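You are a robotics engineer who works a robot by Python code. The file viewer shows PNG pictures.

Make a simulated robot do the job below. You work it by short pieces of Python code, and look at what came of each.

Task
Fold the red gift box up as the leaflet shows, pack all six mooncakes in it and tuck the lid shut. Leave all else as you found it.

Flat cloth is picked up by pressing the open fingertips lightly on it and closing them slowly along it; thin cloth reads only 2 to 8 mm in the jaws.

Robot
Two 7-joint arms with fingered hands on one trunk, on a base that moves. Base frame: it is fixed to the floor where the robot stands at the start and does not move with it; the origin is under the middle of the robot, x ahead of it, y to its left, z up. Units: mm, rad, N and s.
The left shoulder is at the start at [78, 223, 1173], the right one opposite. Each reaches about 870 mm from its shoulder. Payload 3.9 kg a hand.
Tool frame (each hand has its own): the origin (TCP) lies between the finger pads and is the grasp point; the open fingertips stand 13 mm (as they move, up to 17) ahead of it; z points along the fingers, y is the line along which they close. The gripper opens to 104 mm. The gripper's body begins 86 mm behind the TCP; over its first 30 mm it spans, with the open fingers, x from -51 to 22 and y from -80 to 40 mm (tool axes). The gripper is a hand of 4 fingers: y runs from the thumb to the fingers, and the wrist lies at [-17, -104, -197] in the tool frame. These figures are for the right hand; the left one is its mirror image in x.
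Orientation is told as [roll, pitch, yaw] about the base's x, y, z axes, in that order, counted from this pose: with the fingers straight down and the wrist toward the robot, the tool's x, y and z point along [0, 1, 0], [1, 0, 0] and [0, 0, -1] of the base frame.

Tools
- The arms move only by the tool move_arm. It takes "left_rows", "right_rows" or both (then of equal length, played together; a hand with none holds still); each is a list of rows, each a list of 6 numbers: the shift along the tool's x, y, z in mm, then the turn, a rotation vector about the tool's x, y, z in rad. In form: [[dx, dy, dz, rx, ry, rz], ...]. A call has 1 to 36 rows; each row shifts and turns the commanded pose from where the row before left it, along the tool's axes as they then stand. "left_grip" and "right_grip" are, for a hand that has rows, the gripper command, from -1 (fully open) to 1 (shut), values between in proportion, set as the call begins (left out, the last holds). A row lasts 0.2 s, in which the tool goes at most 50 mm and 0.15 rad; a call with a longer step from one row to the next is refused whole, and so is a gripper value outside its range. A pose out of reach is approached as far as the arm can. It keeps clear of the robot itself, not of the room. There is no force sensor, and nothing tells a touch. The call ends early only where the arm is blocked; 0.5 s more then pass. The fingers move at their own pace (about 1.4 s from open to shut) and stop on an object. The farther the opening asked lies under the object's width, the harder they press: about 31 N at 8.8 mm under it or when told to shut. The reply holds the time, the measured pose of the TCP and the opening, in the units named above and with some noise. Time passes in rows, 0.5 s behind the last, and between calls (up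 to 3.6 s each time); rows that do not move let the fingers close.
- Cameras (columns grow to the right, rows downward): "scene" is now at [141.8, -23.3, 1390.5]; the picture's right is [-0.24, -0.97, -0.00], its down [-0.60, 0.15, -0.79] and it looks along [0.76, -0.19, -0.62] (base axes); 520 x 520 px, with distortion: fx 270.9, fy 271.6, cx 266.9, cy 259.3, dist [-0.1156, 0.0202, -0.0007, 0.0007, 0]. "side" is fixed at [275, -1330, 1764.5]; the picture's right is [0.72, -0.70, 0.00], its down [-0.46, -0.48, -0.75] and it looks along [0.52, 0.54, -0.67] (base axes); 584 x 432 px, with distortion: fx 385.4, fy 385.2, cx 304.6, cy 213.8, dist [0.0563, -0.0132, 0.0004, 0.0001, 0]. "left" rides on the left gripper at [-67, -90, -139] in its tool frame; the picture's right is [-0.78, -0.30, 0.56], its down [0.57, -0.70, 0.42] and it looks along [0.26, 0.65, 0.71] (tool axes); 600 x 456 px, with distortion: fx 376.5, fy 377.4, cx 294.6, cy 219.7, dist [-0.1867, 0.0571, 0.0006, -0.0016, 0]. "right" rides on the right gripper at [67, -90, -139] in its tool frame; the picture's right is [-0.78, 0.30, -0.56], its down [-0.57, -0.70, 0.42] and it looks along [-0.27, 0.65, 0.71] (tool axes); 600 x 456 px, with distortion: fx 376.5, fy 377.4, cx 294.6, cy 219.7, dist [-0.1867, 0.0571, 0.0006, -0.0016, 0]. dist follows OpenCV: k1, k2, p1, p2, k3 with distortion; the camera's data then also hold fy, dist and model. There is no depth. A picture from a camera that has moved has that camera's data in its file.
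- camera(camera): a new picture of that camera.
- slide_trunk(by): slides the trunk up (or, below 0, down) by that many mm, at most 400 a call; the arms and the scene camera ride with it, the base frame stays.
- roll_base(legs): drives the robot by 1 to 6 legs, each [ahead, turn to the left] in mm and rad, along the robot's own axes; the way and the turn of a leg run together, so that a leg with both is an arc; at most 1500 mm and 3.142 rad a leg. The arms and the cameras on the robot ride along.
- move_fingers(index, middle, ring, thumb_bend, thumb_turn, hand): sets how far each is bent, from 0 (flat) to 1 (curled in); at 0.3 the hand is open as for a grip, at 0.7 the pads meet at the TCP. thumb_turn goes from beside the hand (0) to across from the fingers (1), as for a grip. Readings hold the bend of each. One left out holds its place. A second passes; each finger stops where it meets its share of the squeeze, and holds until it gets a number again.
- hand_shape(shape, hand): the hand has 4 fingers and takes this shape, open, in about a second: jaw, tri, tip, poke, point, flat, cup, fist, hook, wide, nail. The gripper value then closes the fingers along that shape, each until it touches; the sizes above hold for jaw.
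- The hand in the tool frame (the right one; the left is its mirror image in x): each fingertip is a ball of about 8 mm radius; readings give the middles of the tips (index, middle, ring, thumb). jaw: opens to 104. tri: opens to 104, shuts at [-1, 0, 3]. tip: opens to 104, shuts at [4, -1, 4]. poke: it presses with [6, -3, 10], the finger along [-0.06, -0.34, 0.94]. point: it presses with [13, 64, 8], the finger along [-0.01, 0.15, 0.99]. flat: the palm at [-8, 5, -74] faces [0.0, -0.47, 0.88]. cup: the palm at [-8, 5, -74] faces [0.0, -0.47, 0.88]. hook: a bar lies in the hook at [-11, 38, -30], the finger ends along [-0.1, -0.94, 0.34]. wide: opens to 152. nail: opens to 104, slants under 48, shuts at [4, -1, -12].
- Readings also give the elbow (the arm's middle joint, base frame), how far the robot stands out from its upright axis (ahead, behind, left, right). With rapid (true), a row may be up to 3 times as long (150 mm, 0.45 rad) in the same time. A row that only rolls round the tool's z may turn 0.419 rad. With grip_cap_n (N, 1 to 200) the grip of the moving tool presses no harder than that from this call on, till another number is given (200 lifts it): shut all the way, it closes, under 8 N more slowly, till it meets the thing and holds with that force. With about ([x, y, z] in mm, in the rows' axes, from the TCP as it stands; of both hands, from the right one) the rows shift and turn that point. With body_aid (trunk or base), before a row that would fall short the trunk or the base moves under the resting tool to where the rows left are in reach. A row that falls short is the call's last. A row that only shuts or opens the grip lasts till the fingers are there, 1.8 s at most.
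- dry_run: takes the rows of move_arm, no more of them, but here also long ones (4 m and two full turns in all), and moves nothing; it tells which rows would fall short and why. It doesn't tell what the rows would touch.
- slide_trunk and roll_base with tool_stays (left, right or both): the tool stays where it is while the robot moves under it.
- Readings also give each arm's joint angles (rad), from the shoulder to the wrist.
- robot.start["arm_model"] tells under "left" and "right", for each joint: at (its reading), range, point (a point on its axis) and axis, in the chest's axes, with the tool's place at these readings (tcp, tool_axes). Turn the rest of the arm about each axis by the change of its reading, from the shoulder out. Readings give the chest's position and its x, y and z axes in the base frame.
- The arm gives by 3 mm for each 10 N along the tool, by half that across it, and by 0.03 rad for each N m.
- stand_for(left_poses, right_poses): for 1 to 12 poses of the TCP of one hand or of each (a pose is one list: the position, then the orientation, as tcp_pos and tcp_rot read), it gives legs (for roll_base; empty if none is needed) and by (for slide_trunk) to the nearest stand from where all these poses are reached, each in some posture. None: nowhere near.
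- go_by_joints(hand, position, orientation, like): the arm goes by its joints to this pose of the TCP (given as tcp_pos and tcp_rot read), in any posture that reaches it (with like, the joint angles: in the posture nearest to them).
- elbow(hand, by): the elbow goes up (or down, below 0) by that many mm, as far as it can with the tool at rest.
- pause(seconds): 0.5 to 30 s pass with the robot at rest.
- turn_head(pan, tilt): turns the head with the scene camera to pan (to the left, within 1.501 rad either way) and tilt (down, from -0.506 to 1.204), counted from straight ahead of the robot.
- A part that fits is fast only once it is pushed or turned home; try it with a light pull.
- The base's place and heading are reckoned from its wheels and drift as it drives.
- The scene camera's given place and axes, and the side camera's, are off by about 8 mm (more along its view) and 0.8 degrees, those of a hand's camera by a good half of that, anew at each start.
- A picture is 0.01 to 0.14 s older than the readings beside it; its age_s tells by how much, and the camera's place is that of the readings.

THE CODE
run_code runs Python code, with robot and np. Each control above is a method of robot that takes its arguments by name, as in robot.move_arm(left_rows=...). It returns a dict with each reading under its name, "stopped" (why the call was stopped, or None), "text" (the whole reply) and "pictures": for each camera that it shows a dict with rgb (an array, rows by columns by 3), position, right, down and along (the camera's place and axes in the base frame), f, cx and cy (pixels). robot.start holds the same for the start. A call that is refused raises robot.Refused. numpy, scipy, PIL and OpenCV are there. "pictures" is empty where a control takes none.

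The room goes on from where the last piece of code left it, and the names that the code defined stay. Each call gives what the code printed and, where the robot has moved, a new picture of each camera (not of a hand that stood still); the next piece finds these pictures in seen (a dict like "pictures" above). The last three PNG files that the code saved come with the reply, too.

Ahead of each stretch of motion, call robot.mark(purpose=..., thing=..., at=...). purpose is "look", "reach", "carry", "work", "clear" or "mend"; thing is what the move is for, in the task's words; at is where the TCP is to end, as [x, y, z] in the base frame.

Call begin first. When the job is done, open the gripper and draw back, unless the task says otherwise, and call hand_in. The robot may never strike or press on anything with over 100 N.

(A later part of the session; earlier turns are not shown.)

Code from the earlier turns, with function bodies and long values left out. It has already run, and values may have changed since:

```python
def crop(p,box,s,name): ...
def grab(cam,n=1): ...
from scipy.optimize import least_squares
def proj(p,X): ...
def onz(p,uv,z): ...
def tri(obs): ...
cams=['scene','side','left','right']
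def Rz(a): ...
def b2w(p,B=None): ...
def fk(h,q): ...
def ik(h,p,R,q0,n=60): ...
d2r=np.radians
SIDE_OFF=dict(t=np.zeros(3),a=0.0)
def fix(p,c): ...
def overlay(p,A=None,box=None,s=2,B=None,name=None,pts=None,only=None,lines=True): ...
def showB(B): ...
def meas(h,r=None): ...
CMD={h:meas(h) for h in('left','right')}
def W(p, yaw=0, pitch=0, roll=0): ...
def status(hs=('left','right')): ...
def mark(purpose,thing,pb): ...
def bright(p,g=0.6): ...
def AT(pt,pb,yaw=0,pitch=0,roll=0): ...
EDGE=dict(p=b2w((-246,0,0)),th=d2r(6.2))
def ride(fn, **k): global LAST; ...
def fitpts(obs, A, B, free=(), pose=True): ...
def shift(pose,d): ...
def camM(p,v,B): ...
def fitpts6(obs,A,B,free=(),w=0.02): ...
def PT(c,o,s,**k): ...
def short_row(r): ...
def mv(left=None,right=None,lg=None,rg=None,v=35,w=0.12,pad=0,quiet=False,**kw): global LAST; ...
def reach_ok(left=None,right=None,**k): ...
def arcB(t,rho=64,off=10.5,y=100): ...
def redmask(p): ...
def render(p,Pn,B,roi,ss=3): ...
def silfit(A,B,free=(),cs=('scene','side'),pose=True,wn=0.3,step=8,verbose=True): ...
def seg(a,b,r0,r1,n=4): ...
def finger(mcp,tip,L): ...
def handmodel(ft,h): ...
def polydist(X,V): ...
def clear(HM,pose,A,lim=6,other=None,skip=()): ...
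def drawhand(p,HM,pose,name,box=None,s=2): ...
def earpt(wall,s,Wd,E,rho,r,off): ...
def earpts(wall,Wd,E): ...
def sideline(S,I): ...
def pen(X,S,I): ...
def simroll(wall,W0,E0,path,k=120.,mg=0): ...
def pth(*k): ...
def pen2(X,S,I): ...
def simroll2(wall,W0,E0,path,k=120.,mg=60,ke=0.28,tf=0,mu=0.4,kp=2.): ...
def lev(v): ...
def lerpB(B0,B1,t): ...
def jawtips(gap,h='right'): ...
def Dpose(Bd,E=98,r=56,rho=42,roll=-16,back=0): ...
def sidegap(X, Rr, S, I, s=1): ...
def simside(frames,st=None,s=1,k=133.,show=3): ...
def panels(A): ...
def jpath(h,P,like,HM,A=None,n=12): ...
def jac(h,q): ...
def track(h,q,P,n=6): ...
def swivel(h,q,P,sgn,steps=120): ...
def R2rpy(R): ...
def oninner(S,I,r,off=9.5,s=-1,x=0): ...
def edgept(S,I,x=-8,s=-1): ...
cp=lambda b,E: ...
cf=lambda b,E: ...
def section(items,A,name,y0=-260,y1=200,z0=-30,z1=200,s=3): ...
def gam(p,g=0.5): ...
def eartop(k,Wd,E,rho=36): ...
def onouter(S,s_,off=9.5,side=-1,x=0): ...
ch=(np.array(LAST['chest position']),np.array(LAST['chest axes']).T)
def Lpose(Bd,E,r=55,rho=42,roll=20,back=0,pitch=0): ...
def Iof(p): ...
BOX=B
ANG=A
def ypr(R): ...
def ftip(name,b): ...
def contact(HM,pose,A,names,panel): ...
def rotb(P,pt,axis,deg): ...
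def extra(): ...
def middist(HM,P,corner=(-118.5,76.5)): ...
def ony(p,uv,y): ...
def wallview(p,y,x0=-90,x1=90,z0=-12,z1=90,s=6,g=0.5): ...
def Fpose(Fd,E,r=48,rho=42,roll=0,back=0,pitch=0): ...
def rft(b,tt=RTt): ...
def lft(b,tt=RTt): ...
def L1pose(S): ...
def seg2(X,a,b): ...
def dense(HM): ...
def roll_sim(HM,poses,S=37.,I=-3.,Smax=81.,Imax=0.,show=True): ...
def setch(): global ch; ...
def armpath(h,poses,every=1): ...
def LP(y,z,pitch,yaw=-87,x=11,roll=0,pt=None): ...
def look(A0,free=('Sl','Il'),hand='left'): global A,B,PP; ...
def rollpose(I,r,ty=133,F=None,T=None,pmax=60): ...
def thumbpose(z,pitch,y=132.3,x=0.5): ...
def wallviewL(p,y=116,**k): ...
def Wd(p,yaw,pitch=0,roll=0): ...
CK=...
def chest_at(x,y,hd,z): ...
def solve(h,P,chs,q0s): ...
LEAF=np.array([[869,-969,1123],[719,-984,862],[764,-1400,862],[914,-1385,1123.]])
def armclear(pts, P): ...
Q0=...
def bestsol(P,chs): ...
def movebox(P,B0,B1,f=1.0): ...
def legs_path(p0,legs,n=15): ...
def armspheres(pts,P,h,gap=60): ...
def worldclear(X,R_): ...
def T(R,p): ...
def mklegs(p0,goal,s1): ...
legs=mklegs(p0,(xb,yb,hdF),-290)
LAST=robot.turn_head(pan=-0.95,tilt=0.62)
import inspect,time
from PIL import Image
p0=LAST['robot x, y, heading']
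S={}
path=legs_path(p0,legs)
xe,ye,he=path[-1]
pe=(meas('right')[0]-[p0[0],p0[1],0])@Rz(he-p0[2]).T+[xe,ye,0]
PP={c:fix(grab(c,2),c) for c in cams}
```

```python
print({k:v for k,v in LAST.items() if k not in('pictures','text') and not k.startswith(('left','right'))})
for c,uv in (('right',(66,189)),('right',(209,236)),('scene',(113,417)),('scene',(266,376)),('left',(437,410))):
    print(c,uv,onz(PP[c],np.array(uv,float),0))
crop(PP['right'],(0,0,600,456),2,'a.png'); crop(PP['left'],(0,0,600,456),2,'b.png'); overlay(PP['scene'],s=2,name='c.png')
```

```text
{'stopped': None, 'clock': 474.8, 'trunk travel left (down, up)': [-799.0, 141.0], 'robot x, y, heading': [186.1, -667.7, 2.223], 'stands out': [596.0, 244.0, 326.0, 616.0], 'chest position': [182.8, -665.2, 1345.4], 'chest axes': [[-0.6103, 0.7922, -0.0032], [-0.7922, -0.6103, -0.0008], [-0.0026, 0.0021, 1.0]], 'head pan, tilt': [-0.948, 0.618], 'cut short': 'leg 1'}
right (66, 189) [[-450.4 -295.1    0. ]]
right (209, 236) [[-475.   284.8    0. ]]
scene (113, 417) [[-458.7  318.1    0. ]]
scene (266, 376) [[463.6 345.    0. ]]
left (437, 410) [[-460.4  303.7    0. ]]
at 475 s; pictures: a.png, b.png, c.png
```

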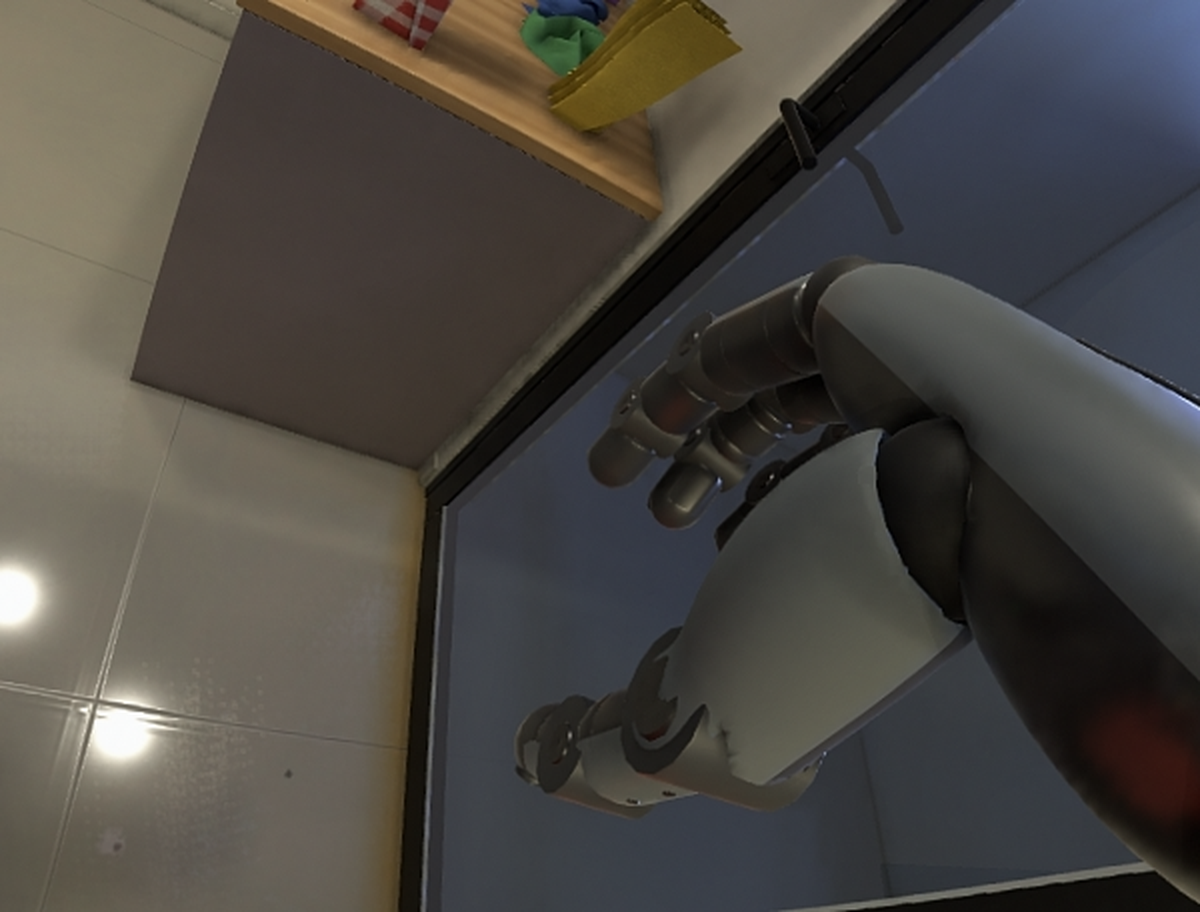

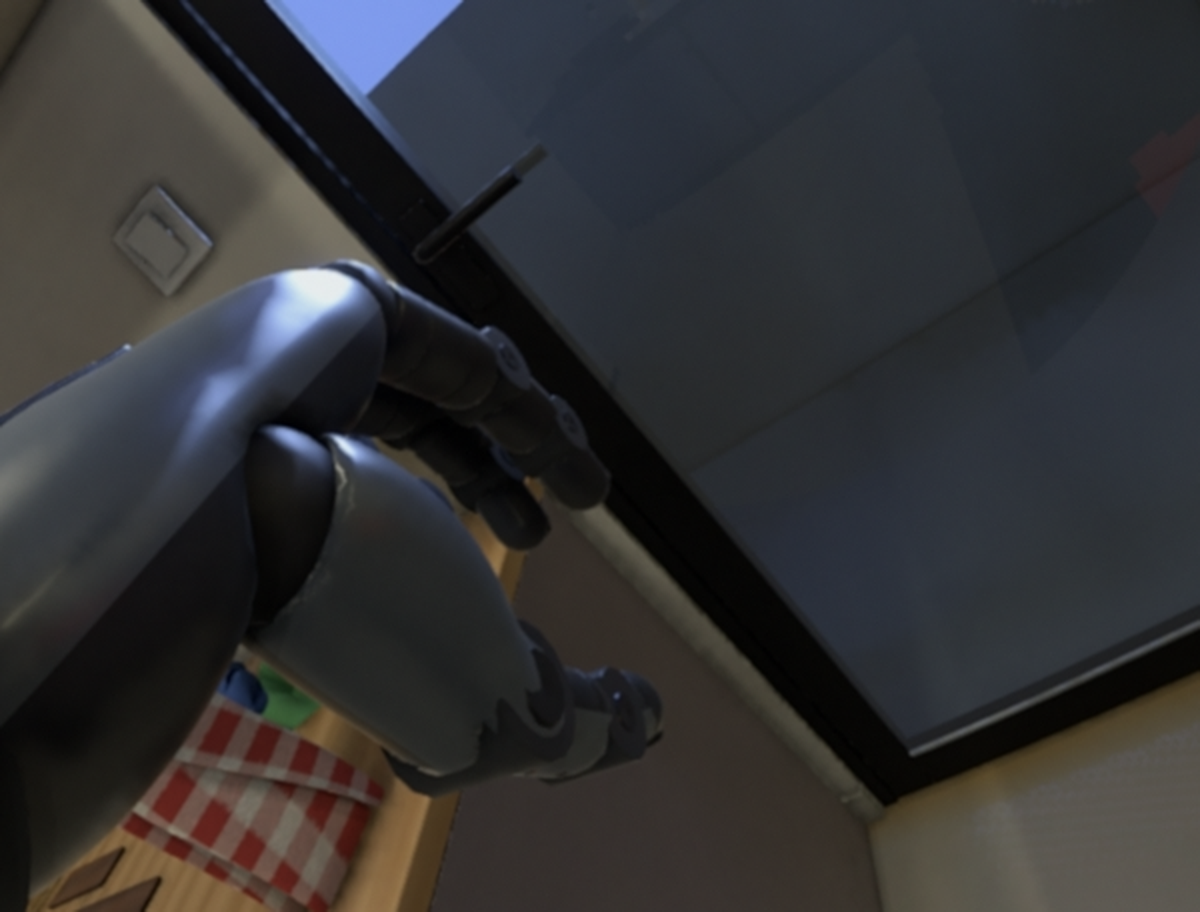

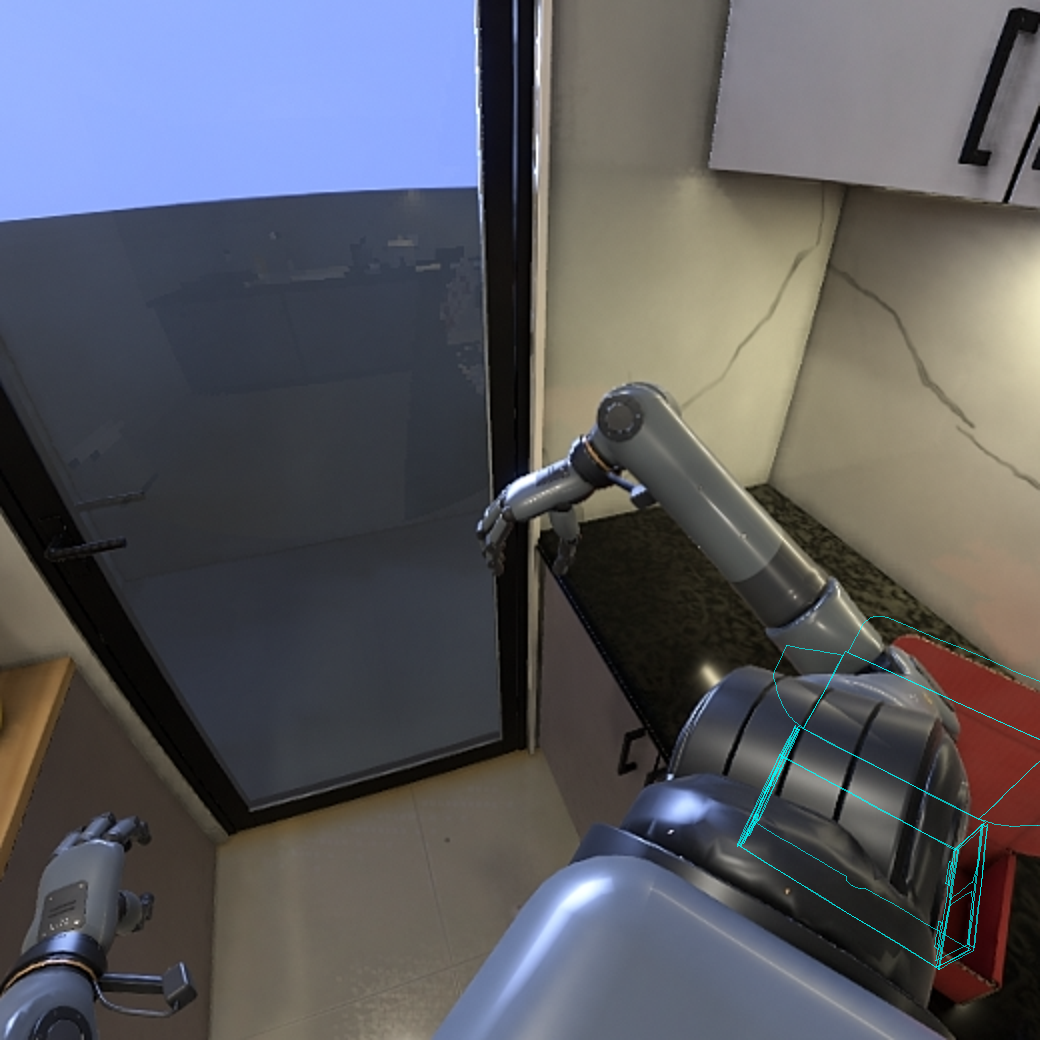

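```python
pr,pl,ps_=PP['right'],PP['left'],PP['scene']
U=lambda *a:np.array(a,float)
print('top far corner',tri([(pr,U(329,104)),(ps_,U(36,329))]))
print('cloth corner',tri([(pr,U(210,24)),(pl,U(191,398))]))
print('green',tri([(pr,U(280,22)),(pl,U(142,350))]))
print('floor corner',tri([(pr,U(209,235)),(ps_,U(108,423)),(pl,U(434,411))]))
print('handle',tri([(pr,U(394,52)),(ps_,U(25,277)),(pl,U(211,128))]))
for z in(760,):
    print([onz(pr,U(*uv),z).round().tolist() for uv in((276,52),(292,65),(370,24),(120,2))])
X,R_=S['left']; low=(X[:,2]-R_); print('lowest of left arm',low.min())
for x,y,hd in path[8:20]:
    X2=(X-[p0[0],p0[1],0])@Rz(hd-p0[2]).T+[x,y,0]; i=low.argmin(); j=X2[:,0].argmin(); print(round(np.degrees(hd)),X2[i].round(),X2[j].round())
```

```text
top far corner (array([-467.2,  280.7,  806.3]), [array([ 1.3, -0.3]), array([0.3, 0.9])])
cloth corner (array([-506.4,  -94.8,  804.9]), [array([-0.5,  0.8]), array([-1.4, -0.7])])
green (array([-811.9,  113.4,  791.6]), [array([ 0.6, -1.4]), array([2.1, 0.8])])
floor corner (array([-460.4,  273.8,   35.6]), [array([ 0.6, -0.9]), array([ 1.6, -1.1]), array([-0.9,  2.4])])
handle (array([-381.3,  266.6, 1051.2]), [array([1.3, 0. ]), array([0.2, 1. ]), array([-0.6, -0.2])])
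[[[-659.0, 123.0, 760.0]], [[-640.0, 182.0, 760.0]], [[-1566.0, 677.0, 760.0]], [[-477.0, -304.0, 760.0]]]
lowest of left arm 951.5007075198843
86 [-68. 136. 960.] [-326.   11. 1409.]
95 [-149.  114.  960.] [-384.  -50. 1409.]
104 [-226.   79.  960.] [-432. -119. 1409.]
113 [-296.   33.  960.] [-469. -195. 1409.]
122 [-358.  -24.  960.] [-493. -276. 1409.]
131 [-410.  -89.  960.] [-505. -360. 1409.]
140 [-452. -162.  960.] [-503. -444. 1409.]
149 [-482. -241.  960.] [-537. -215. 1005.]
145 [-427. -235.  960.] [-480. -206. 1005.]
141 [-371. -234.  960.] [-423. -201. 1005.]
138 [-316. -236.  960.] [-379. -515. 1409.]
134 [-261. -242.  960.] [-342. -516. 1409.]
at 475 s; pictures: none, as the robot has not moved
```

```python
PP={c:fix(grab(c,3),c) for c in cams}
crop(bright(PP['scene'],0.7) if False else PP['scene'],(400,290,520,520),5,'a.png')
crop(PP['scene'],(250,210,420,400),5,'b.png')
overlay(PP['side'],box=(60,90,300,280),s=4,name='c.png')
print(panels(ANG)['T'].round(),panels(ANG)['Sr'].round())
```

```text
[[  84. -110.  228.]
 [  85. -110.  278.]
 [  85. -104.  291.]
 [  85.  -91.  297.]
 [  85.   91.  297.]
 [  85.  104.  291.]
 [  85.  110.  278.]
 [  84.  110.  228.]] [[ -80. -123.   -1.]
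 [ -80. -123.   72.]
 [  80. -123.   72.]
 [  80. -123.   -1.]]
at 475 s; pictures: a.png, b.png, c.png
```

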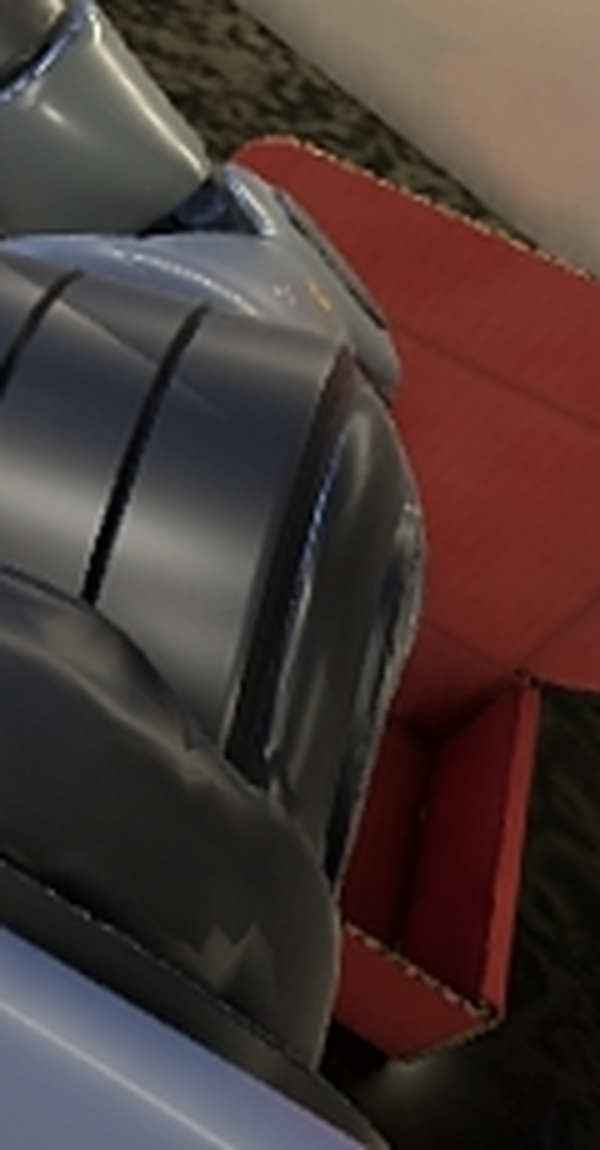

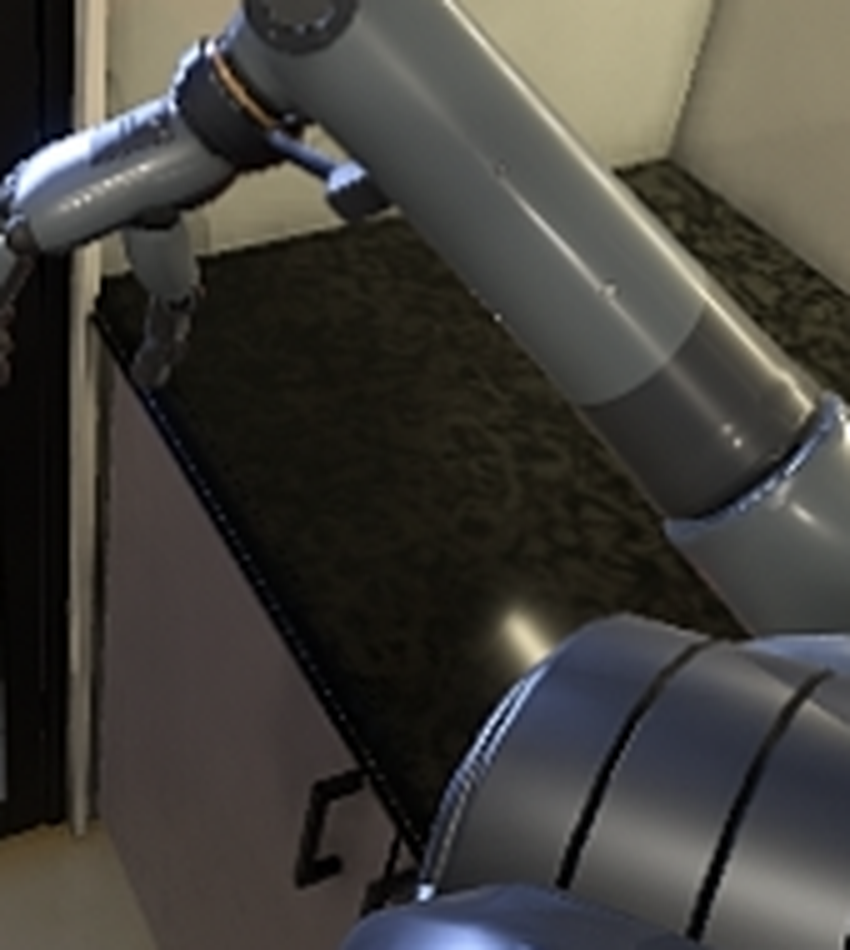

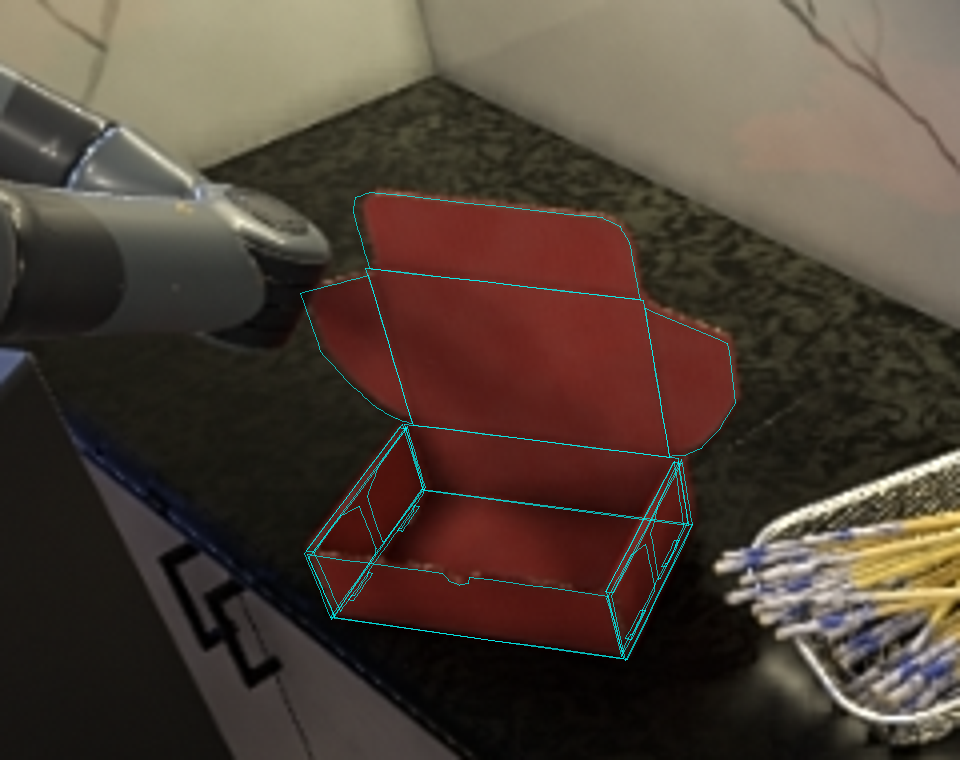

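```python
ps_=PP['scene']
corner=onz(PP['side'],U(168.3,108.3),862)[0]; print('corner old',corner,'new',onz(ps_,U(383.1,241.5),862))
old=np.array([b2w(U(-80,-124,73)),b2w(U(80,-124,73)),b2w(U(85,91,297)),corner])
uv=np.array([[500.1,492.5],[507.1,426.5],[457.5,317.1],[383.1,241.5]])
for o,u in zip(old,uv): print(o.round(),onz(ps_,u,o[2])[0].round())
e=onz(ps_,np.array([[280.5,289.5],[330.5,372.5]]),860); print(e,np.degrees(np.arctan2(-(e[0,0]-e[1,0]),e[0,1]-e[1,1])))
piv=U(186,-668,0)
def xf(v,X): return (X-piv)@Rz(v[2]).T+piv+[v[0],v[1],0]
s=least_squares(lambda v:(proj(ps_,xf(v,old))-uv).ravel(),[0,0,0]); print(s.x[:2],np.degrees(s.x[2]),s.fun.round(1))
```

```text
corner old [1057.9  439.7  862. ] new [[1090.9  382.4  862. ]]
[ 658. -550.  935.] [ 658. -582.  935.]
[ 789. -458.  935.] [ 790. -496.  935.]
[ 670. -279. 1159.] [ 681. -310. 1159.]
[1058.  440.  862.] [1091.  382.  862.]
[[ 470.8  194.9  860. ]
 [ 491.2 -186.2  860. ]] 3.0613534785929124
[ -6.2 -12.2] -2.3910851934566715 [-0.4  0.3  0.1 -0.5  0.3  0.5  0.1 -0.9]
at 475 s; pictures: none, as the robot has not moved
```

```python
BASKET=np.array([[725,-570,952],[700,-790,952],[1040,-830,952],[1050,-620,952.]])
GOAL=dict(p=U(288,-1048,0),th=d2r(92))
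def reframe(v,piv):
    global LEAF,CK,BASKET
    f=lambda X:(np.asarray(X,float)-piv)@Rz(v[2]).T+piv+[v[0],v[1],0]
    BOX['c']=f(BOX['c']); BOX['th']+=v[2]; EDGE['p']=f(EDGE['p']); EDGE['th']+=v[2]; GOAL['p']=f(GOAL['p']); GOAL['th']+=v[2]
    LEAF=f(LEAF); BASKET=f(BASKET); CK={k:f(U(c[0],c[1],0))[:2] for k,c in CK.items()}
    o=U(710,-170,0); SIDE_OFF['t']=f(o+SIDE_OFF['t'])-o; SIDE_OFF['a']+=v[2]
def dedge(X): 
    X=np.atleast_2d(X); return (EDGE['p'][:2]-X[:,:2])@U(np.cos(EDGE['th']),np.sin(EDGE['th']))
def worldclear(X,R_):
    out={}
    for k in('L','T','Dl','Dr','F','B','Sl','Sr'): out['box']=min(out.get('box',999),(polydist(X,b2w(panels(ANG)[k]))-R_).min())
    out['leaf']=(polydist(X,LEAF)-R_).min(); out['basket']=(polydist(X,BASKET)-R_).min()
    out['counter']=(np.hypot(np.maximum(dedge(X),0),np.maximum(X[:,2]-862,0))-R_).min(); out['backwall']=(dedge(X)+635-R_).min()
    return {k:int(v) for k,v in out.items()}
print('depth of counter',dedge(corner))
reframe(U(-6.2,-12.2,d2r(-2.5)),piv)
def sweep(legs,ev=3):
    setch(); p0=LAST['robot x, y, heading']; S={}
    for h in('left','right'):
        pts=ch[0]+fk(h,np.array(LAST[h+'_joint angles']))[2]@ch[1].T; S[h]=armspheres(pts,meas(h),h,LAST[h+'_finger_gap'])
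    path=legs_path(p0,legs)
    for x,y,hd in path[::ev]:
        o=[worldclear((S[h][0]-[p0[0],p0[1],0])@Rz(hd-p0[2]).T+[x,y,0],S[h][1]) for h in S]
        c=np.array([[240,235],[240,-235],[-244,235],[-244,-235]])@Rz(hd)[:2,:2].T+[x,y]
        print(round(x),round(y),round(np.degrees(hd),1),'base',round(dedge(c).min()),'L',min(o[0].values()),'R',o[1])
def mk2(p0,goal,s1):
    def f(v):
        e=legs_path(p0,[(v[0],v[1]),(v[2],goal[2]-p0[2]-v[1])],8)[-1]; return [e[0]-goal[0],e[1]-goal[1],(v[0]-s1)*0.05]
    v=least_squares(f,[s1,-0.3,-250]).x; return [(float(v[0]),float(v[1])),(float(v[2]),float(goal[2]-p0[2]-v[1]))]
g=(GOAL['p'][0],GOAL['p'][1],GOAL['th']); print(g,dedge(GOAL['p']))
legs=mk2(LAST['robot x, y, heading'],g,-150); print(legs); sweep(legs)
```

```text
depth of counter [-640.1]
(np.float64(265.1275514025218), np.float64(-1064.2875017123704), np.float64(1.562069680534925)) [286.]
[(-150.0, -0.48902915555863524), (-261.32291462295564, -0.1719011639064396)]
186 -668 127.4 base 8 L 562 R {'box': 98, 'leaf': 633, 'basket': 307, 'counter': 265, 'backwall': 541}
203 -692 121.8 base 2 L 517 R {'box': 87, 'leaf': 561, 'basket': 253, 'counter': 263, 'backwall': 502}
218 -719 116.2 base 1 L 473 R {'box': 78, 'leaf': 489, 'basket': 210, 'counter': 258, 'backwall': 470}
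230 -746 110.6 base 5 L 430 R {'box': 77, 'leaf': 416, 'basket': 185, 'counter': 258, 'backwall': 432}
239 -775 105.0 base 16 L 391 R {'box': 30, 'leaf': 343, 'basket': 176, 'counter': 258, 'backwall': 382}
245 -804 99.3 base 31 L 342 R {'box': 12, 'leaf': 272, 'basket': 174, 'counter': 258, 'backwall': 339}
253 -856 97.4 base 35 L 320 R {'box': 12, 'leaf': 211, 'basket': 173, 'counter': 258, 'backwall': 323}
258 -908 95.4 base 40 L 299 R {'box': 28, 'leaf': 155, 'basket': 175, 'counter': 258, 'backwall': 309}
262 -960 93.4 base 46 L 275 R {'box': 46, 'leaf': 109, 'basket': 173, 'counter': 258, 'backwall': 297}
265 -1012 91.5 base 39 L 263 R {'box': 73, 'leaf': 85, 'basket': 167, 'counter': 258, 'backwall': 288}
265 -1064 89.5 base 34 L 251 R {'box': 121, 'leaf': 86, 'basket': 167, 'counter': 258, 'backwall': 282}
at 475 s; pictures: none, as the robot has not moved
```

```python
print(Q0)
chg=chest_at(g[0],g[1],np.degrees(g[2]),1348)
for k,yw in(('green',-50),('purple',-70),('yellow',-105),('pink',-90),('white',-90),('orange',-65)):
    P=Wd([*CK[k],880],yw-2.5,3); s=solve('right',P,chg,Q0)
    print(k,np.round(CK[k]))
    for q,pts in s[:6]:
        print('   ',q.round(2).tolist(),'elbow',pts[3].round(),'wrist',pts[5].round(),'sh',round(np.linalg.norm(pts[5]-pts[1])),worldclear(*armspheres(pts,P,'right')))
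```

```text
[[0.4, 1.2, -0.5, 1.0, 0, -0.5, 0], [0.5, 1.5, -1.3, 1.0, 1.0, -1, 0], [1.2, 1.2, -1.5, 1, 1, -1, 1], [0.2, 1.4, -1.5, 1, -1, 1, 0], [0.3, 1.4, -1.5, 0.9, 0, -1, -1.5], [0.3, 1.4, -1.5, 0.9, 1.5, -1, 1.5]]
green [ 1107. -1107.]
    [-0.26, 0.67, 0.99, 0.8, -0.12, -1.13, 1.45] elbow [  686. -1056.  1142.] wrist [ 1024. -1026.  1071.] sh 604 {'box': 456, 'leaf': -45, 'basket': 119, 'counter': 2, 'backwall': 42}
    [-0.28, 1.57, -1.23, 1.07, 1.52, -0.56, 2.28] elbow [  777. -1026.  1323.] wrist [ 1024. -1026.  1071.] sh 604 {'box': 463, 'leaf': 39, 'basket': 119, 'counter': 2, 'backwall': 42}
    [-0.1, 1.59, -1.5, 1.08, 1.62, -0.5, 2.28] elbow [  778. -1009.  1323.] wrist [ 1024. -1026.  1071.] sh 604 {'box': 455, 'leaf': 40, 'basket': 119, 'counter': 2, 'backwall': 42}
    [-0.26, 1.52, -1.36, 0.66, -0.95, 0.58, -1.57] elbow [  775. -1031.  1307.] wrist [ 1024. -1027.  1071.] sh 604 {'box': 463, 'leaf': 33, 'basket': 119, 'counter': 2, 'backwall': 42}
    [-0.21, 1.58, -1.34, 1.07, 1.56, -0.53, 2.28] elbow [  777. -1019.  1323.] wrist [ 1024. -1026.  1071.] sh 604 {'box': 460, 'leaf': 40, 'basket': 119, 'counter': 2, 'backwall': 42}
purple [ 1069. -1198.]
    [-0.3, 0.64, 1.17, 0.77, -0.2, -1.25, 1.59] elbow [  680. -1072.  1142.] wrist [ 1019. -1094.  1071.] sh 606 {'box': 473, 'leaf': -38, 'basket': 193, 'counter': 2, 'backwall': 62}
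    [-0.35, 1.55, -1.28, 1.05, 1.87, -0.62, 2.27] elbow [  775. -1038.  1320.] wrist [ 1018. -1094.  1071.] sh 606 {'box': 498, 'leaf': 34, 'basket': 193, 'counter': 2, 'backwall': 62}
    [-0.23, 1.56, -1.46, 1.04, 1.95, -0.59, 2.24] elbow [  776. -1027.  1318.] wrist [ 1018. -1094.  1071.] sh 606 {'box': 490, 'leaf': 34, 'basket': 193, 'counter': 2, 'backwall': 62}
    [-0.4, 1.5, -1.42, 0.67, -0.69, 0.67, -1.47] elbow [  771. -1054.  1307.] wrist [ 1019. -1094.  1071.] sh 606 {'box': 505, 'leaf': 28, 'basket': 193, 'counter': 2, 'backwall': 62}
    [-0.3, 1.56, -1.35, 1.04, 1.9, -0.61, 2.26] elbow [  776. -1034.  1319.] wrist [ 1018. -1094.  1071.] sh 606 {'box': 495, 'leaf': 34, 'basket': 193, 'counter': 2, 'backwall': 62}
yellow [  994. -1199.]
    [-0.78, 1.31, -0.35, 0.65, -1.34, 1.23, -0.93] elbow [  755. -1107.  1296.] wrist [ 1012. -1085.  1071.] sh 602 {'box': 522, 'leaf': 16, 'basket': 185, 'counter': 2, 'backwall': 76}
    [-0.25, 1.58, -1.34, 1.06, 2.27, -0.94, 2.48] elbow [  777. -1024.  1325.] wrist [ 1012. -1085.  1071.] sh 599 {'box': 487, 'leaf': 35, 'basket': 185, 'counter': 2, 'backwall': 76}
    [-0.37, 1.54, -1.46, 0.77, -0.54, 0.99, -1.06] elbow [  774. -1048.  1317.] wrist [ 1012. -1085.  1071.] sh 599 {'box': 499, 'leaf': 30, 'basket': 185, 'counter': 2, 'backwall': 76}
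    [-0.32, 1.58, -1.24, 1.07, 2.22, -0.95, 2.5] elbow [  777. -1031.  1327.] wrist [ 1012. -1085.  1071.] sh 599 {'box': 492, 'leaf': 35, 'basket': 185, 'counter': 2, 'backwall': 76}
pink [ 1020. -1082.]
    [-0.31, 1.54, -1.05, 0.77, -1.11, 1.1, -0.94] elbow [  776. -1027.  1316.] wrist [1008. -967. 1071.] sh 591 {'box': 413, 'leaf': 33, 'basket': 96, 'counter': 2, 'backwall': 65}
    [-0.22, 1.62, -1.08, 1.18, 1.85, -1.03, 2.61] elbow [  779. -1012.  1335.] wrist [1008. -967. 1071.] sh 590 {'box': 413, 'leaf': 42, 'basket': 96, 'counter': 2, 'backwall': 65}
    [0.06, 1.64, -1.47, 1.17, 1.98, -0.97, 2.58] elbow [ 779. -989. 1338.] wrist [1008. -967. 1071.] sh 590 {'box': 412, 'leaf': 46, 'basket': 96, 'counter': 2, 'backwall': 65}
    [-0.14, 1.58, -1.37, 0.79, -0.94, 1.04, -0.97] elbow [  778. -1011.  1322.] wrist [1008. -967. 1071.] sh 590 {'box': 413, 'leaf': 37, 'basket': 96, 'counter': 2, 'backwall': 65}
    [-0.05, 1.63, -1.33, 1.18, 1.93, -0.99, 2.59] elbow [ 779. -997. 1337.] wrist [1008. -967. 1071.] sh 590 {'box': 413, 'leaf': 45, 'basket': 96, 'counter': 2, 'backwall': 65}
white [  982. -1014.]
    [-0.16, 1.62, -1.09, 0.96, -1.21, 1.15, -0.73] elbow [  779. -1004.  1335.] wrist [ 970. -898. 1071.] sh 565 {'box': 335, 'leaf': 51, 'basket': 57, 'counter': 2, 'backwall': 99}
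    [-0.13, 1.67, -1.06, 1.36, 1.77, -1.12, 2.81] elbow [ 779. -998. 1350.] wrist [ 970. -898. 1071.] sh 565 {'box': 335, 'leaf': 57, 'basket': 57, 'counter': 2, 'backwall': 99}
    [0.21, 1.69, -1.49, 1.37, 1.86, -1.04, 2.79] elbow [ 779. -976. 1357.] wrist [ 970. -898. 1071.] sh 564 {'box': 335, 'leaf': 64, 'basket': 57, 'counter': 2, 'backwall': 99}
    [0.01, 1.64, -1.35, 0.97, -1.11, 1.1, -0.75] elbow [ 779. -991. 1340.] wrist [ 970. -898. 1071.] sh 564 {'box': 335, 'leaf': 57, 'basket': 57, 'counter': 2, 'backwall': 99}
    [0.11, 1.69, -1.36, 1.37, 1.84, -1.06, 2.8] elbow [ 779. -982. 1355.] wrist [ 970. -898. 1071.] sh 564 {'box': 335, 'leaf': 62, 'basket': 57, 'counter': 2, 'backwall': 99}
orange [ 1077. -1011.]
    [-0.0, 0.66, 1.0, 0.76, -0.36, -1.39, 1.71] elbow [ 686. -983. 1135.] wrist [1018. -911. 1071.] sh 604 {'box': 359, 'leaf': 12, 'basket': 59, 'counter': 2, 'backwall': 52}
    [-0.16, 1.53, -0.99, 1.07, 1.5, -0.99, 2.41] elbow [  777. -1005.  1311.] wrist [1018. -911. 1071.] sh 604 {'box': 367, 'leaf': 50, 'basket': 59, 'counter': 2, 'backwall': 52}
    [0.11, 1.57, -1.41, 1.08, 1.66, -0.9, 2.41] elbow [ 778. -979. 1320.] wrist [1018. -911. 1071.] sh 603 {'box': 367, 'leaf': 61, 'basket': 59, 'counter': 2, 'backwall': 52}
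    [0.03, 1.5, -1.35, 0.64, -1.21, 0.95, -1.21] elbow [ 775. -988. 1300.] wrist [1018. -911. 1071.] sh 603 {'box': 367, 'leaf': 51, 'basket': 59, 'counter': 2, 'backwall': 52}
    [0.01, 1.56, -1.26, 1.08, 1.61, -0.93, 2.41] elbow [ 778. -988. 1318.] wrist [1018. -911. 1071.] sh 603 {'box': 367, 'leaf': 58, 'basket': 59, 'counter': 2, 'backwall': 52}
at 475 s; pictures: none, as the robot has not moved
```

```python
robot.mark(purpose='reach',thing='mooncakes',at=[800.,-750.,1137.])
ride(robot.elbow,hand='right',by=160)
print(LAST['right_joint angles'],LAST['right_elbow'],LAST['right_tcp_pos'])
sweep(legs)
```

```text
None [186.1, -667.7, 2.223] [185.6, -668.4, 1344.6]
[-0.922, 1.321, 0.887, 2.037, 1.983, -1.016, -0.7] [603.0, -398.7, 1338.4] [330.1, -60.2, 1137.5]
186 -668 127.4 base 8 L 560 R {'box': 152, 'leaf': 635, 'basket': 395, 'counter': 284, 'backwall': 483}
203 -692 121.8 base 2 L 515 R {'box': 145, 'leaf': 562, 'basket': 359, 'counter': 263, 'backwall': 446}
218 -719 116.2 base 1 L 472 R {'box': 133, 'leaf': 490, 'basket': 336, 'counter': 258, 'backwall': 416}
230 -746 110.6 base 5 L 430 R {'box': 83, 'leaf': 419, 'basket': 327, 'counter': 258, 'backwall': 393}
239 -775 105.0 base 16 L 390 R {'box': 27, 'leaf': 351, 'basket': 327, 'counter': 258, 'backwall': 378}
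245 -804 99.3 base 31 L 342 R {'box': 10, 'leaf': 288, 'basket': 294, 'counter': 258, 'backwall': 337}
253 -856 97.4 base 35 L 320 R {'box': 12, 'leaf': 239, 'basket': 241, 'counter': 258, 'backwall': 321}
258 -908 95.4 base 40 L 298 R {'box': 28, 'leaf': 201, 'basket': 198, 'counter': 258, 'backwall': 307}
262 -960 93.4 base 46 L 275 R {'box': 47, 'leaf': 178, 'basket': 172, 'counter': 258, 'backwall': 295}
265 -1012 91.5 base 39 L 264 R {'box': 75, 'leaf': 174, 'basket': 167, 'counter': 258, 'backwall': 286}
265 -1064 89.5 base 34 L 251 R {'box': 122, 'leaf': 171, 'basket': 167, 'counter': 258, 'backwall': 280}
at 476 s; pictures: scene, right, side
```

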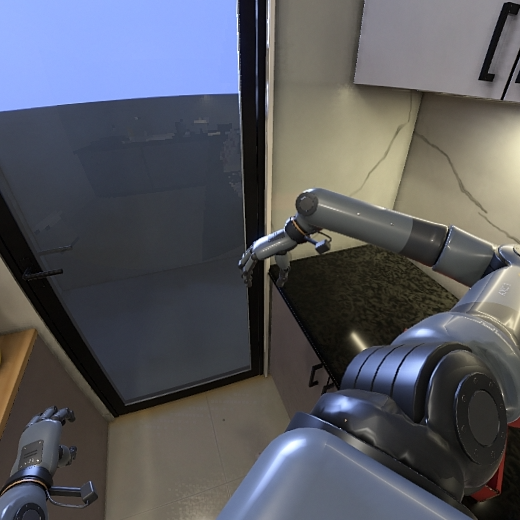

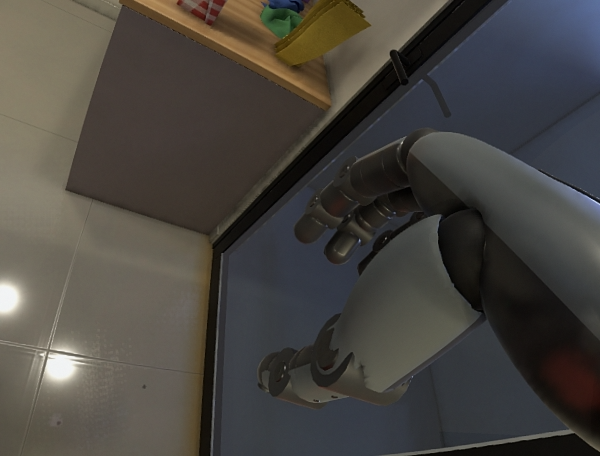

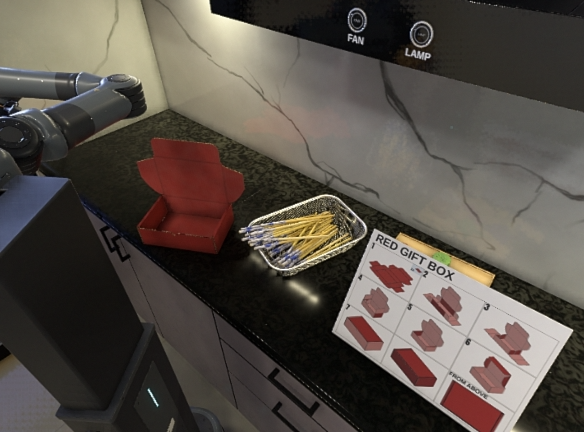

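```python
p,R=CMD['right']
wp=[(p+[0,-30,75],Rz(d2r(-30))@R)]
assert reach_ok(right=wp)
mv(right=wp,quiet=True); print(LAST['right_joint angles'],LAST['right_elbow'])
sweep(legs)
```

```text
[-0.82, 1.03, 1.04, 2.414, 1.461, -1.203, 0.112] [604.1, -444.9, 1277.1]
186 -668 127.4 base 8 L 560 R {'box': 120, 'leaf': 573, 'basket': 319, 'counter': 354, 'backwall': 485}
203 -692 121.8 base 2 L 515 R {'box': 123, 'leaf': 500, 'basket': 285, 'counter': 340, 'backwall': 453}
218 -719 116.2 base 1 L 472 R {'box': 137, 'leaf': 428, 'basket': 267, 'counter': 333, 'backwall': 427}
230 -746 110.6 base 5 L 430 R {'box': 130, 'leaf': 357, 'basket': 263, 'counter': 332, 'backwall': 409}
239 -775 105.0 base 16 L 390 R {'box': 83, 'leaf': 289, 'basket': 262, 'counter': 332, 'backwall': 398}
245 -804 99.3 base 31 L 342 R {'box': 46, 'leaf': 227, 'basket': 262, 'counter': 332, 'backwall': 394}
253 -856 97.4 base 35 L 320 R {'box': 53, 'leaf': 179, 'basket': 265, 'counter': 332, 'backwall': 392}
258 -908 95.4 base 40 L 298 R {'box': 64, 'leaf': 145, 'basket': 254, 'counter': 332, 'backwall': 382}
262 -960 93.4 base 46 L 275 R {'box': 80, 'leaf': 131, 'basket': 242, 'counter': 332, 'backwall': 372}
265 -1012 91.5 base 39 L 264 R {'box': 122, 'leaf': 134, 'basket': 241, 'counter': 332, 'backwall': 365}
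265 -1064 89.5 base 34 L 251 R {'box': 180, 'leaf': 138, 'basket': 241, 'counter': 332, 'backwall': 360}
at 478 s; pictures: scene, right, side
```

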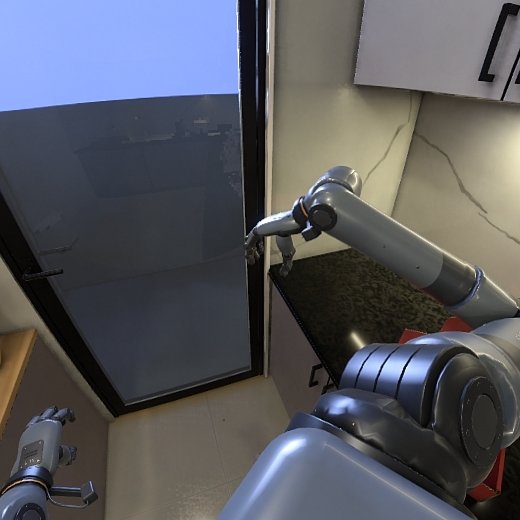

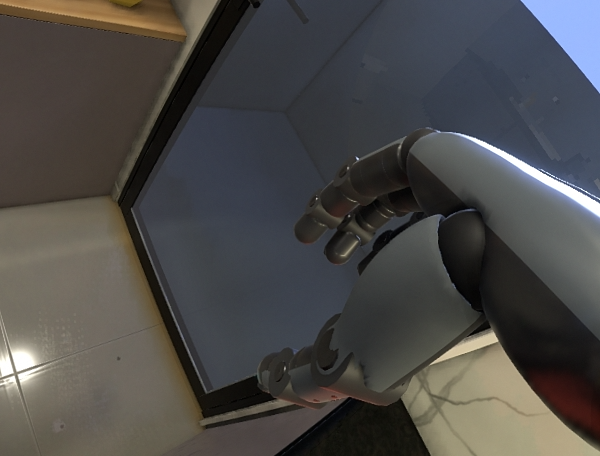

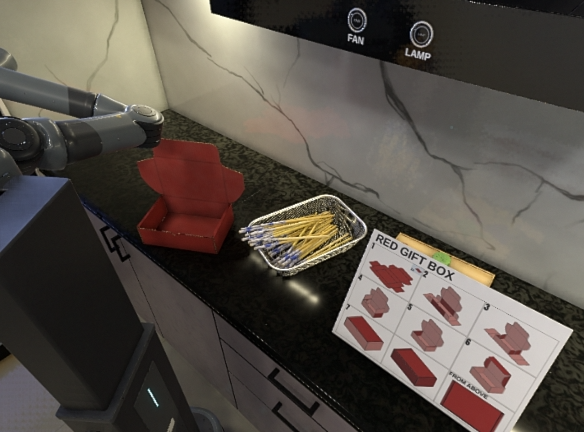

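```python
ride(robot.roll_base,legs=[list(legs[0])]); extra()
PP={c:fix(grab(c,2),c) for c in cams}
overlay(PP['scene'],s=2,name='a.png'); overlay(PP['right'],s=2,name='b.png')
```

```text
None [247.9, -805.6, 1.743] [245.6, -806.8, 1344.6]
['clock: 480.1']
at 480 s; pictures: scene, right, left, side, a.png, b.png
```

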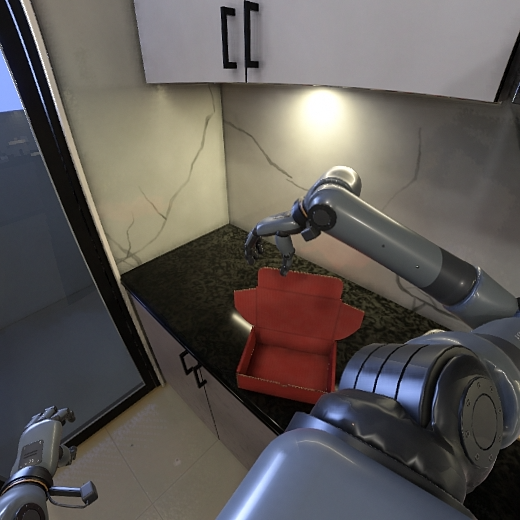

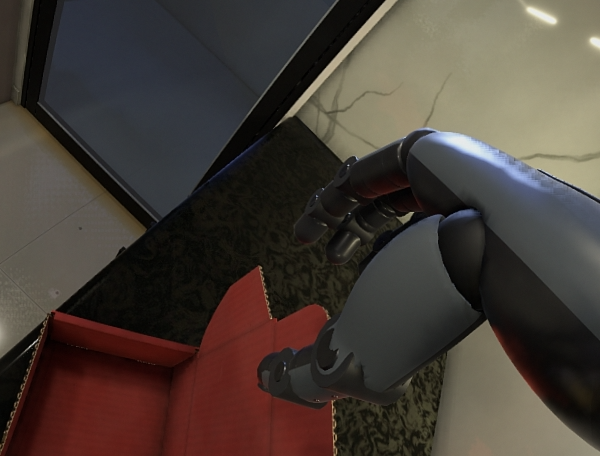

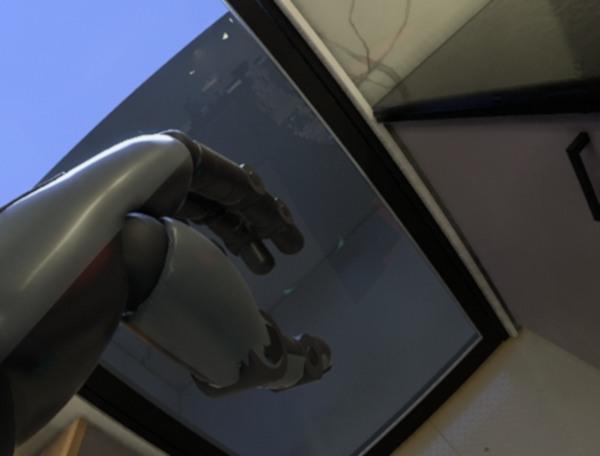

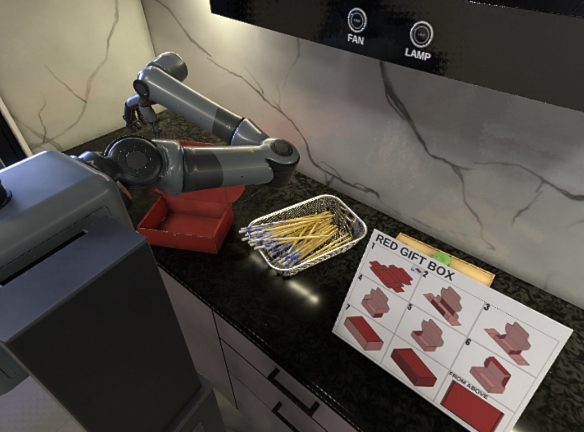

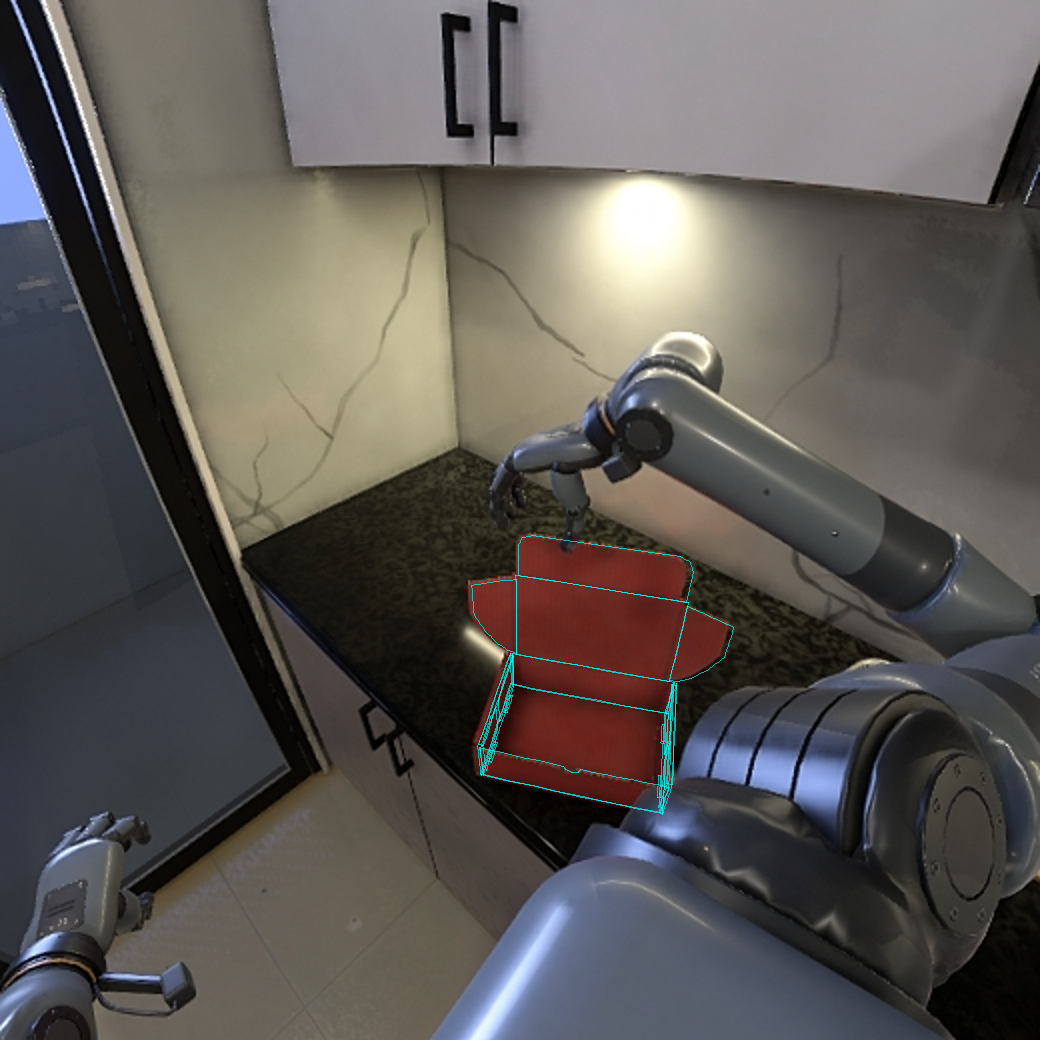

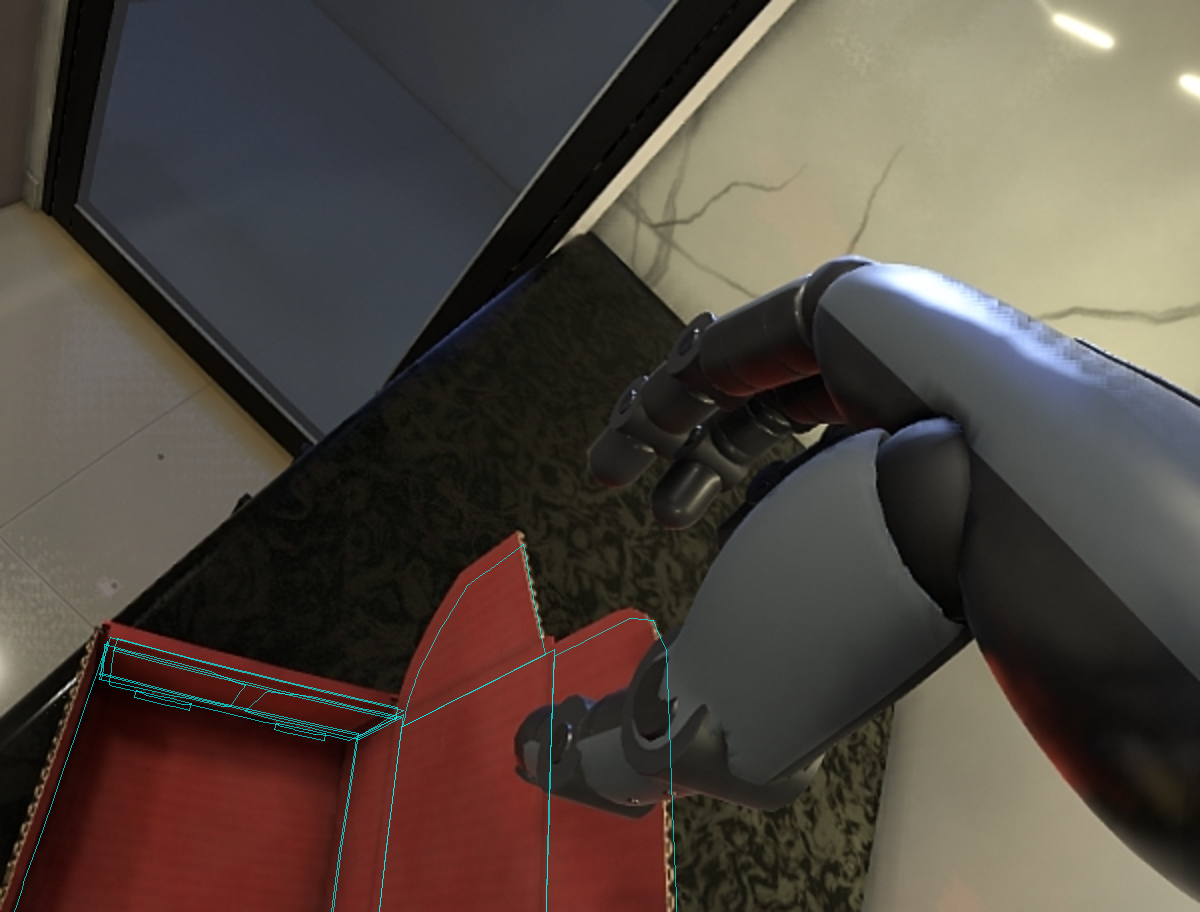

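```python
A_,B_=silfit(ANG,BOX,[],cs=('scene','right'),step=6)
ps_=PP['scene']
cn=xf(U(-6.2,-12.2,d2r(-2.5)),corner); print('corner model',cn,'seen',onz(ps_,U(228.7,223.3),862))
e=onz(PP['right'],np.array([[30,347],[240,156.]]),858); print(e,dedge(e))
print(showB(BOX))
```

```text
{'F': 88.0, 'B': 88.7, 'L': 0.0, 'EBl': 89.0, 'EBr': 89.0, 'EFl': 89.0, 'EFr': 89.0, 'TR': 0.0, 'Sl': 90.0, 'Il': 180.0, 'Sr': 90.0, 'Ir': 180.0} ([649.7, -431.0, 862.0], 32.53) cost 2126
corner model [1099.2  388.4  862. ] seen [[1085.8  394.5  862. ]]
[[ 518.8 -395.6  858. ]
 [ 476.    90.6  858. ]] [-10.3   1.1]
([657.8, -435.0, 862.0], 32.42)
at 480 s; pictures: none, as the robot has not moved
```

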